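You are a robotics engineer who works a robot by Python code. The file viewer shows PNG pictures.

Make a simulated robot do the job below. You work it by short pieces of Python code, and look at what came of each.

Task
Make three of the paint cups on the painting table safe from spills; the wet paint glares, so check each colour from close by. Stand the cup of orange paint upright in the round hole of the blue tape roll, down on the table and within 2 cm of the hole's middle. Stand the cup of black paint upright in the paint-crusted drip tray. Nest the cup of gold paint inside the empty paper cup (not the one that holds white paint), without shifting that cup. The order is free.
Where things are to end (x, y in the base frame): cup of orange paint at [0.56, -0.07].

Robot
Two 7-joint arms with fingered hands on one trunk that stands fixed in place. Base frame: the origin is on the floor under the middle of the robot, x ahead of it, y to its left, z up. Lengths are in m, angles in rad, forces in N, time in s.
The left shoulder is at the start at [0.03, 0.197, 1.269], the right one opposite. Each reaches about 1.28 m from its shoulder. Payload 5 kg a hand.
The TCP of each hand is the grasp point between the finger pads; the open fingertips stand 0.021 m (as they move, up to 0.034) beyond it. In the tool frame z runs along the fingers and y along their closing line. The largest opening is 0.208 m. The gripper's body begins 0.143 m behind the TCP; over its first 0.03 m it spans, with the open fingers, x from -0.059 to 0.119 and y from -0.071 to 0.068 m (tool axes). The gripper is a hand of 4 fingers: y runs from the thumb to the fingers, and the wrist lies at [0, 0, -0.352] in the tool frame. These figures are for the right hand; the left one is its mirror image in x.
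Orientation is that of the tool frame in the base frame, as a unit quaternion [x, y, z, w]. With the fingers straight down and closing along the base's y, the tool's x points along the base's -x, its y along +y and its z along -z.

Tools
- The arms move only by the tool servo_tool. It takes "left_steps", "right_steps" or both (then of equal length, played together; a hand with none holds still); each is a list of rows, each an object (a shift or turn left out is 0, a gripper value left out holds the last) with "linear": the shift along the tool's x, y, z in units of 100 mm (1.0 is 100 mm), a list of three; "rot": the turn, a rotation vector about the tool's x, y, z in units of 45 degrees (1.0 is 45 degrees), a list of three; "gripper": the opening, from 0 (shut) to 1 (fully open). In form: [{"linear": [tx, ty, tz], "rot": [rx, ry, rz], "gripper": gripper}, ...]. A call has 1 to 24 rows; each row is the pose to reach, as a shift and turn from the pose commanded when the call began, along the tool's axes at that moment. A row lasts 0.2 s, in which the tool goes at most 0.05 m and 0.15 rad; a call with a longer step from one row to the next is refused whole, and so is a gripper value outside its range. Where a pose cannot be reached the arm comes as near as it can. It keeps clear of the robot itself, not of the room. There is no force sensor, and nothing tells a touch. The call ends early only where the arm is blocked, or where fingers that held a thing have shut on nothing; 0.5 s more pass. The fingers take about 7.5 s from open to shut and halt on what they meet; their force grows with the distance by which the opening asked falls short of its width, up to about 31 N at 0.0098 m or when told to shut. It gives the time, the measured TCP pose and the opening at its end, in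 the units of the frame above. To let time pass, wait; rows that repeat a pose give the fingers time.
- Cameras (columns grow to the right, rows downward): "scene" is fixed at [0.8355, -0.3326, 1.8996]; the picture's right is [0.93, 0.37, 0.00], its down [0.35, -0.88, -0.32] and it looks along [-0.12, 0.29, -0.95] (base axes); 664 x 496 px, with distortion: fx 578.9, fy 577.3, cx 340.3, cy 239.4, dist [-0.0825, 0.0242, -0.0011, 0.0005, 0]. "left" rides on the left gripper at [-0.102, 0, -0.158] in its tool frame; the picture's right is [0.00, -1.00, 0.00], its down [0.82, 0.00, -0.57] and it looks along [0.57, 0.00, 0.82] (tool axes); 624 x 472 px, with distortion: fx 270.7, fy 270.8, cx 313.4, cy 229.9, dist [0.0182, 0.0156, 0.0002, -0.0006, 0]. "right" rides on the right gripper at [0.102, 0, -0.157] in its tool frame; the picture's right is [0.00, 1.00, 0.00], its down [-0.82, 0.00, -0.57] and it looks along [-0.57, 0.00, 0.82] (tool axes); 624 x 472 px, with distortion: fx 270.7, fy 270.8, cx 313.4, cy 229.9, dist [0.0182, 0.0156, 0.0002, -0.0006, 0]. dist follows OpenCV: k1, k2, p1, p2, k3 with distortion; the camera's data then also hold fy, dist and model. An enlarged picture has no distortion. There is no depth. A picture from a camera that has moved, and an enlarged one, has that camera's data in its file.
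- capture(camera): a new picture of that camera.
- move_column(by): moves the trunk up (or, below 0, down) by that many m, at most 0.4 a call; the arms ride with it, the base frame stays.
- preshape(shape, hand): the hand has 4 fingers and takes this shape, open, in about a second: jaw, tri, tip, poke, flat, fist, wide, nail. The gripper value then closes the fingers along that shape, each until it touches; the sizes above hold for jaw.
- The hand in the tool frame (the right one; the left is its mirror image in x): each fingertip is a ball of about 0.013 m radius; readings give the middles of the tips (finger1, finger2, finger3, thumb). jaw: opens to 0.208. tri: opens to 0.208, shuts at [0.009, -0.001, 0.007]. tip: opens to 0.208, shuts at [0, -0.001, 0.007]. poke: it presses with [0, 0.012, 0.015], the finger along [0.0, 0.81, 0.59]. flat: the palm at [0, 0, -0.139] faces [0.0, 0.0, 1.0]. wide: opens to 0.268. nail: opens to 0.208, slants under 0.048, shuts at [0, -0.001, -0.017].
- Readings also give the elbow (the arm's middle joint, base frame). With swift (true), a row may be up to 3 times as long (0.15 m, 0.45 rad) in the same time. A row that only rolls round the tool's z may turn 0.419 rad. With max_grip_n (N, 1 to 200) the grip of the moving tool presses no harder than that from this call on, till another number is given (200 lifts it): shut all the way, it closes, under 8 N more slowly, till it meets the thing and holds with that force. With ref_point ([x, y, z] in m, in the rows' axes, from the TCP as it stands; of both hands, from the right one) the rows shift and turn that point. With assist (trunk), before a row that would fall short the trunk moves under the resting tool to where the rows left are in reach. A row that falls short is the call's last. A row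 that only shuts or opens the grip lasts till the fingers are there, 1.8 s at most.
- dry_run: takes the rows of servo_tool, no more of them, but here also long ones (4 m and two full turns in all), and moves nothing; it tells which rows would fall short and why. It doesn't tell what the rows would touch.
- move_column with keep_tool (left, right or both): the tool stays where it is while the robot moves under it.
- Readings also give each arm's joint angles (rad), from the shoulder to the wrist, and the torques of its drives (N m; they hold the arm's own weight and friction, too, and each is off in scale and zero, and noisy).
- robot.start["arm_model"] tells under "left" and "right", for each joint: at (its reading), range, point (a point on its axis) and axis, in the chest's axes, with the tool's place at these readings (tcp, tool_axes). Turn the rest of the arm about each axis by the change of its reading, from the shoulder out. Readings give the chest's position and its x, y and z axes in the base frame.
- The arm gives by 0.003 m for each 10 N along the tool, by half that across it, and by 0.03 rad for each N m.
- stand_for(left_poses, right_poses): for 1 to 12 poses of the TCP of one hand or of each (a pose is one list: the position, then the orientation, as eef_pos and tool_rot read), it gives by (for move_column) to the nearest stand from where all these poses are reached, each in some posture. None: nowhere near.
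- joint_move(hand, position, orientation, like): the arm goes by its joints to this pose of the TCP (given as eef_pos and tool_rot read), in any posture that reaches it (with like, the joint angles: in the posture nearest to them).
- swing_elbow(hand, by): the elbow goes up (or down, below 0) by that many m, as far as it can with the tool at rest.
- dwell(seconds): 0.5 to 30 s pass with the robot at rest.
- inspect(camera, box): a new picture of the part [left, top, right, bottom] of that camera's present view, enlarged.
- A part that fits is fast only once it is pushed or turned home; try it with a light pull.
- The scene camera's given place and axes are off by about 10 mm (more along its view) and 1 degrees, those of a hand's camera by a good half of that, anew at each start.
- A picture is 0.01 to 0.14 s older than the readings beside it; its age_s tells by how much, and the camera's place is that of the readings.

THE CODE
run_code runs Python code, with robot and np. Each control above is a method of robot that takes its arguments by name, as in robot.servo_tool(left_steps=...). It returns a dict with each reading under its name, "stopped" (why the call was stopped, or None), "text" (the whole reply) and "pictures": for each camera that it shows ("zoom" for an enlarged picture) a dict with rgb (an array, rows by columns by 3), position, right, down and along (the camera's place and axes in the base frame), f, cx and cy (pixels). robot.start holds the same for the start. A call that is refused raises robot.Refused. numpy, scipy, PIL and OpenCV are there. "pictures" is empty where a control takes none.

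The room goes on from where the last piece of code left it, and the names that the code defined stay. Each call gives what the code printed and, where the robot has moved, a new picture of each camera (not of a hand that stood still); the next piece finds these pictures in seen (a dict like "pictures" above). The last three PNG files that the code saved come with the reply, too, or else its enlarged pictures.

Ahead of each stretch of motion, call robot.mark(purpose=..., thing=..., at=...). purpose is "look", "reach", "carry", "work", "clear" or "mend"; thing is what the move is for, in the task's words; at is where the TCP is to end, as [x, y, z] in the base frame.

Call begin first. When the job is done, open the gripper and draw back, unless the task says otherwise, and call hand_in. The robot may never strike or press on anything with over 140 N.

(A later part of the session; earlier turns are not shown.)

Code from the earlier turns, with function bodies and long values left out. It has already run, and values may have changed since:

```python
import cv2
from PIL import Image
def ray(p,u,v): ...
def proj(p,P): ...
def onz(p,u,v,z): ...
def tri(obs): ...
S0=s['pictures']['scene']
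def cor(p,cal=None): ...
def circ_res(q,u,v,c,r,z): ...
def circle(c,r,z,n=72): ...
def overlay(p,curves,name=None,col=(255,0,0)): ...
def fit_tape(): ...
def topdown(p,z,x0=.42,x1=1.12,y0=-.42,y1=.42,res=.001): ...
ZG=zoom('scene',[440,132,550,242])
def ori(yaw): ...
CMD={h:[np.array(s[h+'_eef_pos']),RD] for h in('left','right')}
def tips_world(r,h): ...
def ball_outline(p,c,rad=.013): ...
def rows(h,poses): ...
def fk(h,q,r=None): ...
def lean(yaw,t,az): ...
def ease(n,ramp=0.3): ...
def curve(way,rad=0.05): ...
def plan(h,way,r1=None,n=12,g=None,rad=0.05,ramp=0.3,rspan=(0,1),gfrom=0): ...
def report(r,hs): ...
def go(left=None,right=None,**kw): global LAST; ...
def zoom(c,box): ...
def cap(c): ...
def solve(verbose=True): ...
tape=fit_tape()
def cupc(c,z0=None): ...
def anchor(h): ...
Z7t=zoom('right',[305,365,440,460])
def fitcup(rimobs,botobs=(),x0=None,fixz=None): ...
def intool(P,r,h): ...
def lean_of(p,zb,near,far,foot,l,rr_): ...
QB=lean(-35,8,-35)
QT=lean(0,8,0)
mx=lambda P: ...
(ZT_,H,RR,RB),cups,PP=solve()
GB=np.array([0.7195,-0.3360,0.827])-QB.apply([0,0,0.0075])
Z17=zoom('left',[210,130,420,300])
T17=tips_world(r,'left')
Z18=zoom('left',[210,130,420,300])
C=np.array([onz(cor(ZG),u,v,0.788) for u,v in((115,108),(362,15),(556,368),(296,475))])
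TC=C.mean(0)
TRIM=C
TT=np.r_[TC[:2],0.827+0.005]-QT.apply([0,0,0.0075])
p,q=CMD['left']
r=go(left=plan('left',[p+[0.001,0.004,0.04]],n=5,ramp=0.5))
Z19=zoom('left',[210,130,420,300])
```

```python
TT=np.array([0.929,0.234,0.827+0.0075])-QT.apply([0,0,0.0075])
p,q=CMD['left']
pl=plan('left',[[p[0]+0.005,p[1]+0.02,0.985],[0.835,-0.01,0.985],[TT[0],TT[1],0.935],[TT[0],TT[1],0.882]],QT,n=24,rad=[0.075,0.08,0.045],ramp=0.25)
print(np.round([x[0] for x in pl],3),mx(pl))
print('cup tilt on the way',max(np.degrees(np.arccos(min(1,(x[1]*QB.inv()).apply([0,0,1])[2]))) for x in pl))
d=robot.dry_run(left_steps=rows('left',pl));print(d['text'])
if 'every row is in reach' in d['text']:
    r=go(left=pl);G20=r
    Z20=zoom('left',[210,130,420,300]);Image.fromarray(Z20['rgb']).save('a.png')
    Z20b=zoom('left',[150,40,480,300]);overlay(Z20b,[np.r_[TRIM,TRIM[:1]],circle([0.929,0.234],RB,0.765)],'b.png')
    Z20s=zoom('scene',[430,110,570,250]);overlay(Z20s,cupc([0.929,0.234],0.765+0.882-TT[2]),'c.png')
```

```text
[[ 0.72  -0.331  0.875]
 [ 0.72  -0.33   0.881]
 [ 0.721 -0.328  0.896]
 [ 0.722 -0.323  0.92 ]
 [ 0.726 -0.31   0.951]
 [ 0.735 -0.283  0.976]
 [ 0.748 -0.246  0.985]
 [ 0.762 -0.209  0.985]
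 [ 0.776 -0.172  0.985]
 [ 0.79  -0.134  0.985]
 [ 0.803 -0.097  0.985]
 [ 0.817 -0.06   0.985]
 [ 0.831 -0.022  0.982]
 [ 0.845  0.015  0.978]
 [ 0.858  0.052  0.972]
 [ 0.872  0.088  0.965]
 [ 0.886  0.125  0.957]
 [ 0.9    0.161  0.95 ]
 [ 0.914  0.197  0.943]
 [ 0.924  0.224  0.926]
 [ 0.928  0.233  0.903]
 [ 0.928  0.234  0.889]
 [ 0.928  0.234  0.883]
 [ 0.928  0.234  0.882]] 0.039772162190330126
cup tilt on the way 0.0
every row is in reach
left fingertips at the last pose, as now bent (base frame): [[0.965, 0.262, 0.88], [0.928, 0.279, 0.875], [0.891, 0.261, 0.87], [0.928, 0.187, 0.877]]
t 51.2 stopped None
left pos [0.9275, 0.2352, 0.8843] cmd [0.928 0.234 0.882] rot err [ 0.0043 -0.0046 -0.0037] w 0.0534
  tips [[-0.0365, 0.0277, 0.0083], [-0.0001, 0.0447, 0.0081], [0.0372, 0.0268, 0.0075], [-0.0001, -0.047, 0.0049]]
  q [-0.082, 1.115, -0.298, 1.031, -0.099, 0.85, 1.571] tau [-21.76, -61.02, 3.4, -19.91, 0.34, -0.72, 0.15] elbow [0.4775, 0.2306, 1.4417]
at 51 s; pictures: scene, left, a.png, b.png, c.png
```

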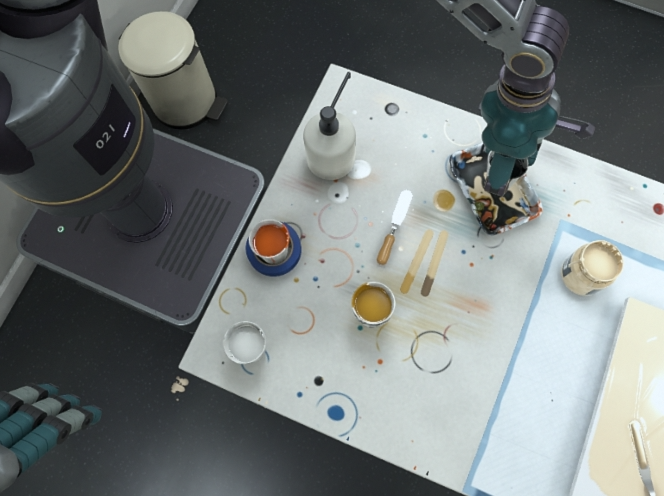

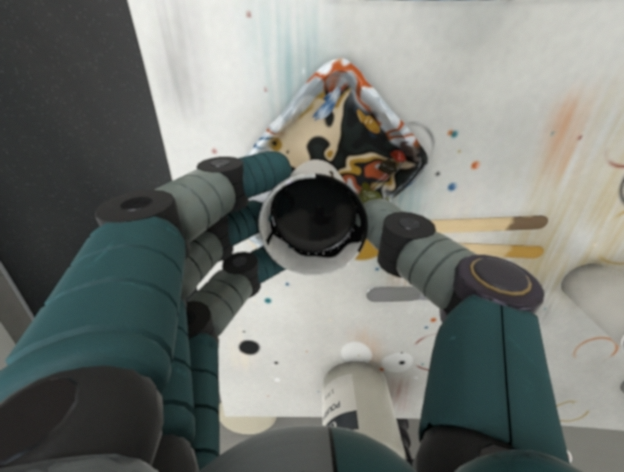

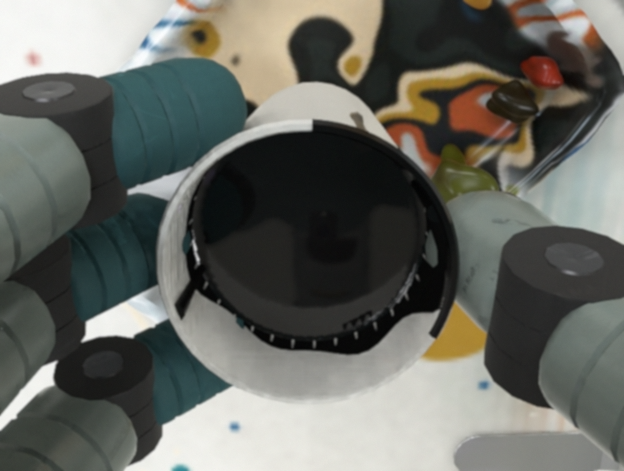

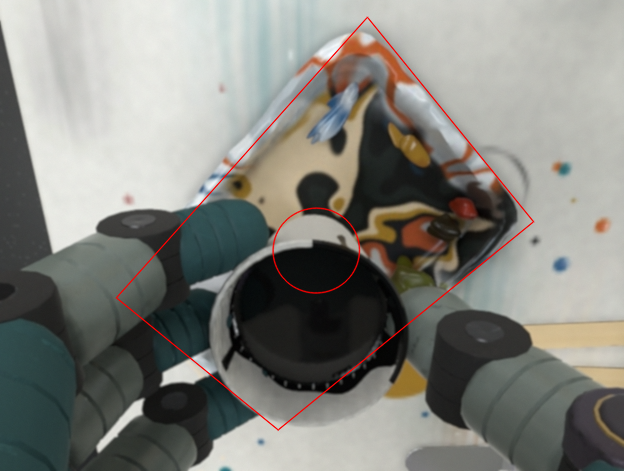

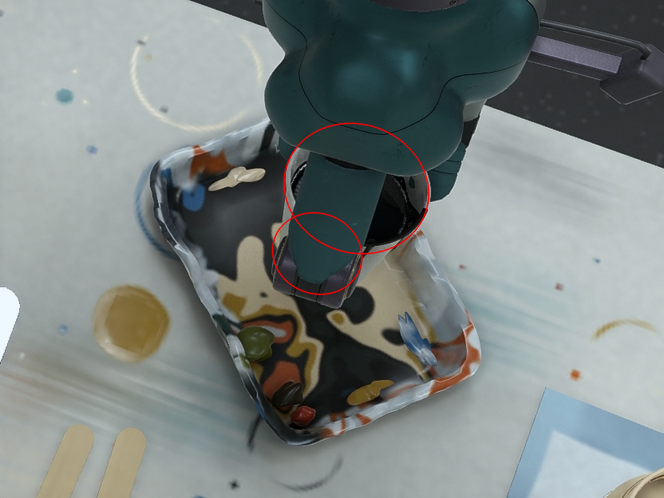

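```python
QT2=lean(0,5.7,0)
pl=plan('left',[[0.927,0.234,0.8405]],QT2,n=7,ramp=0.5)
d=robot.dry_run(left_steps=rows('left',pl));print(d['text'])
if 'every row is in reach' in d['text']:
    r=go(left=pl);G21=r
    Z21=zoom('left',[210,130,420,300]);Image.fromarray(Z21['rgb']).save('a.png')
    Z21s=zoom('scene',[440,132,550,242]);Image.fromarray(Z21s['rgb']).save('b.png');overlay(Z21s,cupc([0.928,0.234],0.765),'c.png')
```

```text
every row is in reach
left fingertips at the last pose, as now bent (base frame): [[0.964, 0.262, 0.837], [0.927, 0.279, 0.833], [0.89, 0.261, 0.83], [0.927, 0.187, 0.836]]
t 52.8 stopped None
left pos [0.9263, 0.2346, 0.8431] cmd [0.927  0.234  0.8405] rot err [-0.002  -0.0025 -0.0001] w 0.0534
  tips [[-0.0365, 0.0277, 0.0083], [-0.0002, 0.044, 0.0082], [0.0372, 0.0268, 0.0075], [-0.0001, -0.047, 0.0049]]
  q [-0.054, 1.199, -0.293, 0.942, -0.087, 0.892, 1.567] tau [-21.9, -62.3, 3.31, -19.29, 0.43, -0.32, 0.15] elbow [0.4937, 0.2288, 1.4018]
at 53 s; pictures: scene, left, a.png, b.png, c.png
```

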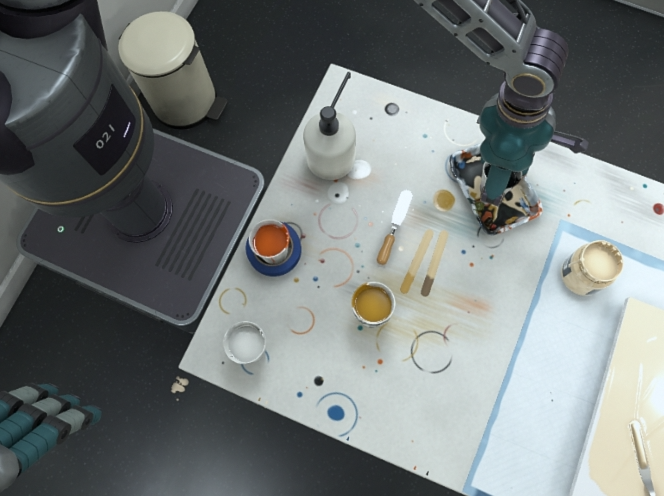

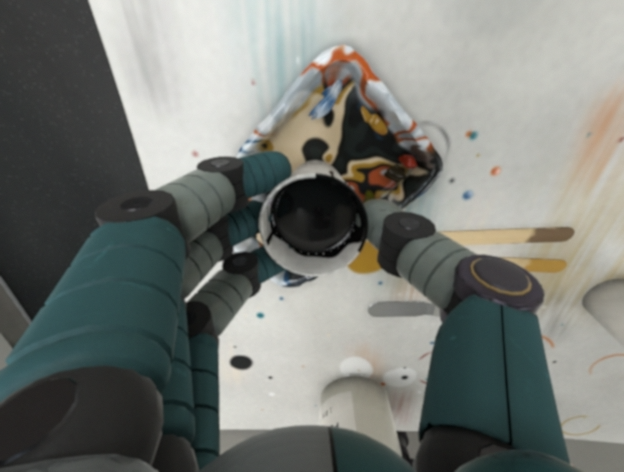

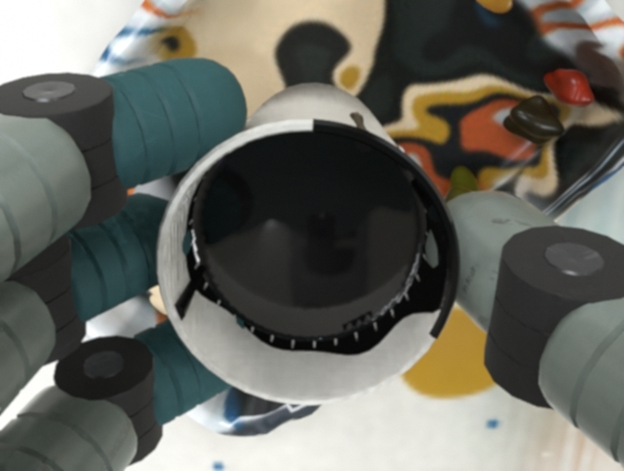

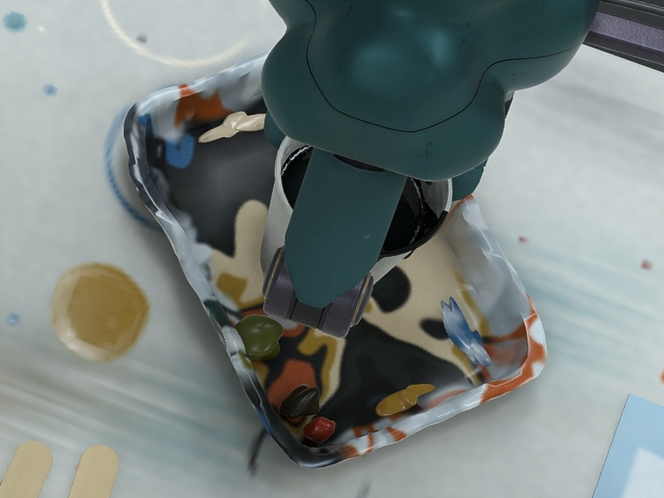

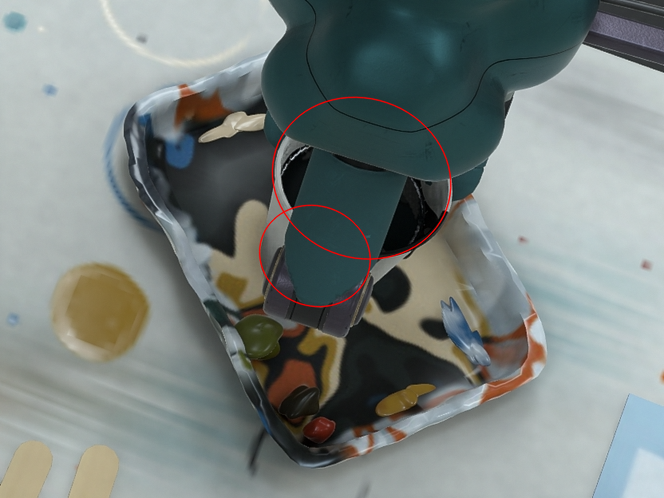

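```python
P1,e1=tri([(cor(ZG),362,304),(cor(Z21),348,76)]);P2,e2=tri([(cor(ZG),13,319),(cor(Z21),492,424)]);P3,e3=tri([(cor(ZG),50,90),(cor(Z21),218,466)])
print(P1.round(4),P2.round(4),P3.round(4),np.round([e1,e2,e3],4))
fl=P1[2]-(P2[2]+P3[2])/2;print('floor over table',fl)
if fl>0.004:
    p,q=CMD['left'];p=p-[0,0,0.001]
    robot.mark(purpose='clear',thing='cup of black paint',at=[0.76,0.30,1.10])
    r=go(left=[(p,q,0.0),(p,q,0.48)]);G22=r
    Z22=zoom('left',[210,130,420,300]);Image.fromarray(Z22['rgb']).save('a.png')
    Z22s=zoom('scene',[440,132,550,242]);Image.fromarray(Z22s['rgb']).save('b.png')
```

```text
[0.9561 0.2207 0.7622] [0.8063 0.153  0.7568] [0.7816 0.2726 0.7573] [[0.0009 0.0009]
 [0.0012 0.0012]
 [0.0008 0.0008]]
floor over table 0.005161215863305868
t 54.6 stopped None
left pos [0.9255, 0.235, 0.8413] cmd [0.927  0.234  0.8395] rot err [-0.002  -0.0045 -0.0001] w 0.1011
  tips [[-0.0373, 0.0623, 0.0084], [0.0007, 0.0641, 0.0076], [0.0372, 0.0621, 0.0079], [0.0003, -0.0666, 0.0059]]
  q [-0.054, 1.199, -0.293, 0.946, -0.087, 0.887, 1.566] tau [-21.73, -61.48, 2.48, -18.63, 0.49, -0.27, -0.05] elbow [0.4923, 0.2312, 1.4005]
at 55 s; pictures: scene, left, a.png, b.png
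```

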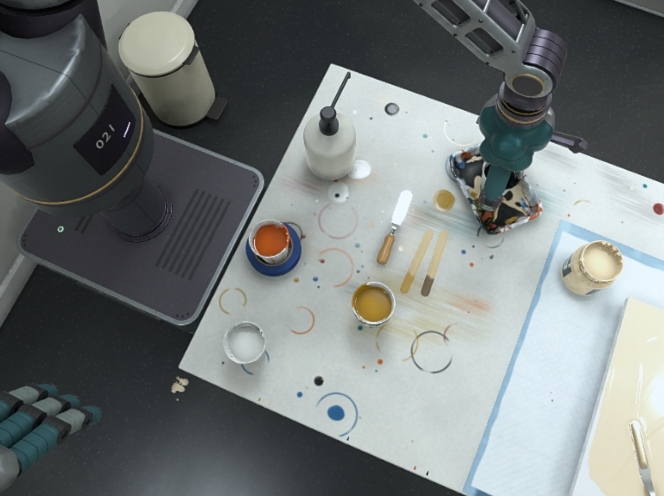

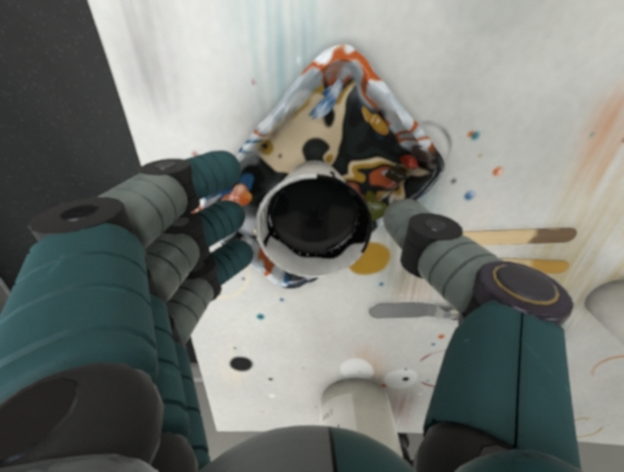

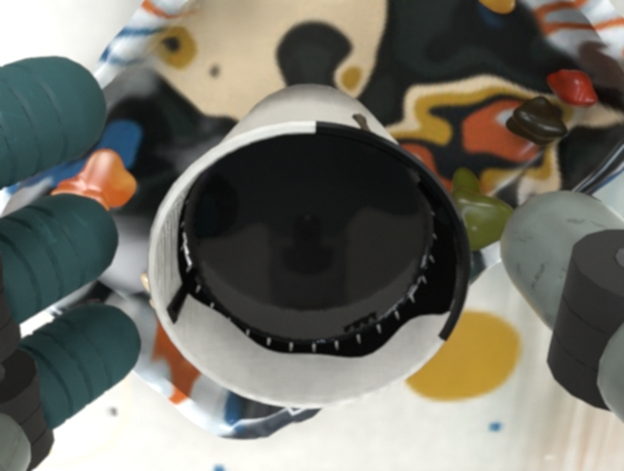

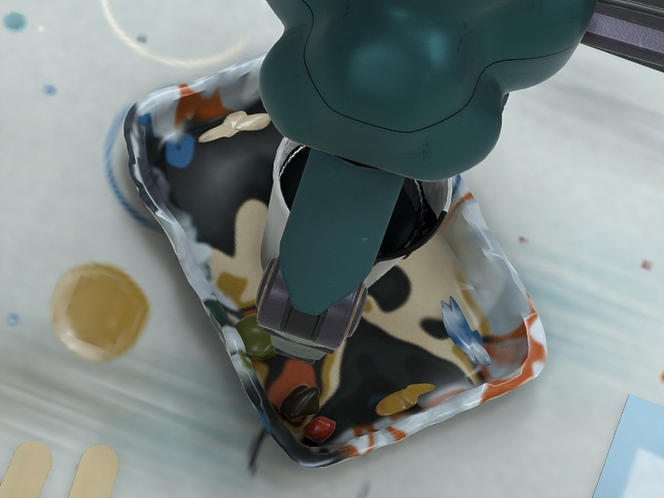

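```python
p,q=CMD['left']
pl=plan('left',[[p[0]-0.002,p[1],0.95],[0.76,0.30,1.10]],ori(0),n=12,g=0.75,rad=0.055,rspan=(0.2,1))
d=robot.dry_run(left_steps=rows('left',pl));print(d['text'],mx(pl))
if 'every row is in reach' in d['text']:
    r=go(left=pl)
    F1=zoom('scene',[440,125,560,242]);Image.fromarray(F1['rgb']).save('a.png')
    F2=zoom('scene',[210,205,410,375]);Image.fromarray(F2['rgb']).save('b.png')
    overlay(F2,cupc(tape[:2])+cupc(cups['empty'])+cupc(cups['white'])+[circle(tape[:2],tape[3],ZT_+tape[4])],'c.png')
```

```text
every row is in reach
left fingertips at the last pose, as now bent (base frame): [[0.796, 0.362, 1.093], [0.759, 0.364, 1.093], [0.722, 0.362, 1.093], [0.759, 0.233, 1.095]] 0.04006655818692139
t 57.5 stopped None
left pos [0.7592, 0.3008, 1.1009] cmd [0.76 0.3  1.1 ] rot err [ 0.    -0.004  0.002] w 0.1547
  tips [[-0.037, 0.0898, 0.0092], [-0.0005, 0.0901, 0.0078], [0.0369, 0.0897, 0.008], [0.0002, -0.0929, 0.0058]]
  q [-0.182, 0.632, -0.354, 1.414, -0.159, 1.087, 1.541] tau [-16.4, -45.68, 4.69, -17.82, 0.42, 0.18, 0.22] elbow [0.3424, 0.2814, 1.6217]
at 57 s; pictures: scene, left, a.png, b.png, c.png
```

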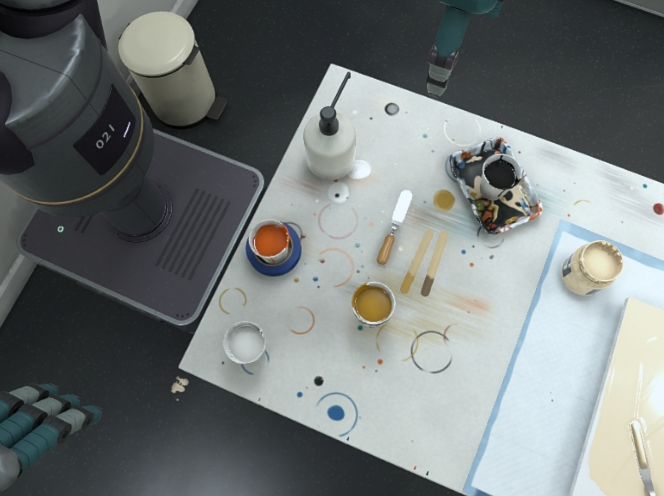

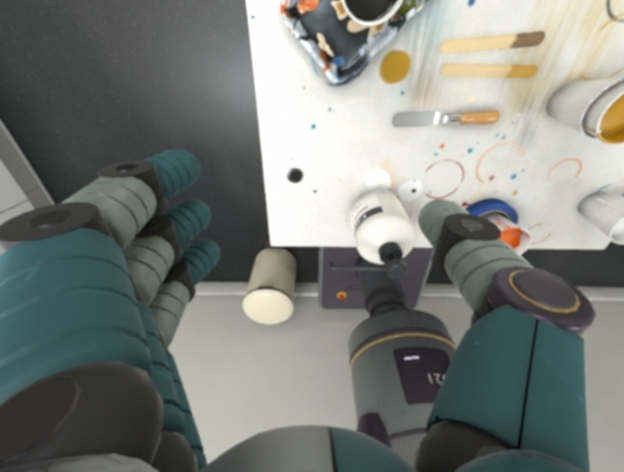

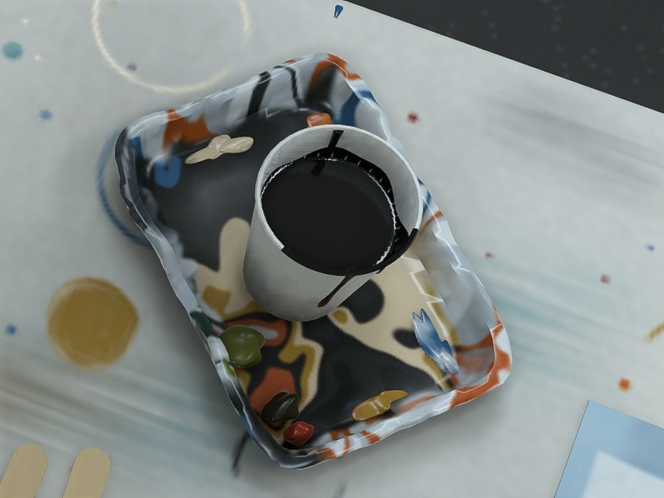

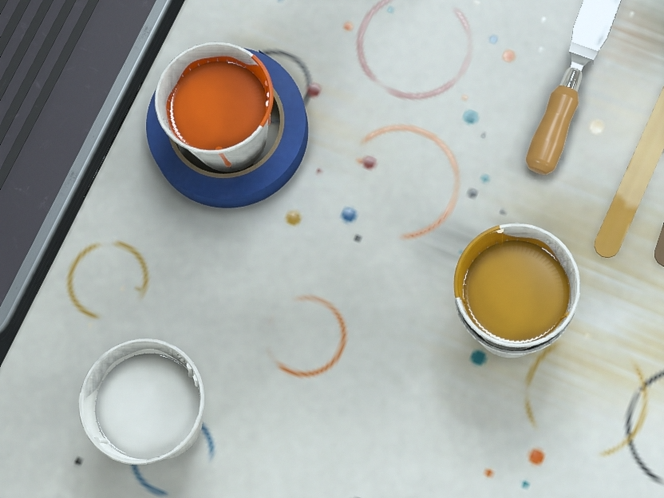

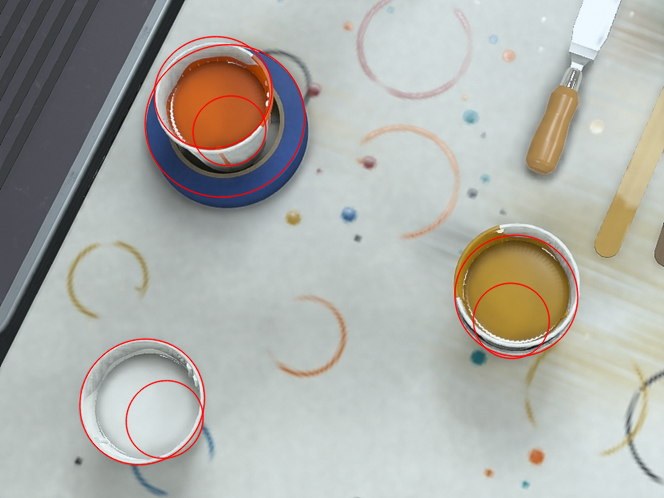

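```python
tape=fit_tape()
a,e=fitcup([(F2,217,42),(F2,273,95),(F2,155,99),(F2,212,153)],[],[*tape[:2],ZT_+H],fixz=ZT_+H);print('orange',a.round(4),'from hole middle',np.linalg.norm(a[:2]-tape[:2]).round(4),e)
a,e=fitcup([(F1,337,125),(F1,421,205),(F1,254,195),(F1,340,276)],[(F1,298,321)],[.928,.234,.853]);print('black',a.round(4),e)
S1=cap('scene');d=np.abs(cv2.GaussianBlur(S1['rgb'],(3,3),0).astype(int)-cv2.GaussianBlur(S0['rgb'],(3,3),0)).max(2)
Image.fromarray(np.clip(d*4,0,255).astype(np.uint8)).save('diff.png')
```

```text
tape [ 0.5573 -0.0688  0.038   0.0559  0.0252] 0.43720490982946614
orange [ 0.5585 -0.0711  0.8454] from hole middle 0.0027 0.2068865073425712
black [0.9287 0.2334 0.8508] 0.07340853832320539
at 57 s; pictures: diff.png
```

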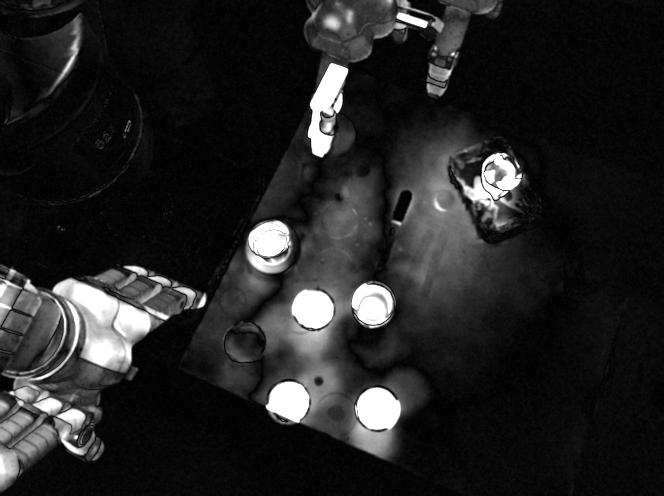

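Request:
hand_in()

```text
Handed in.
```

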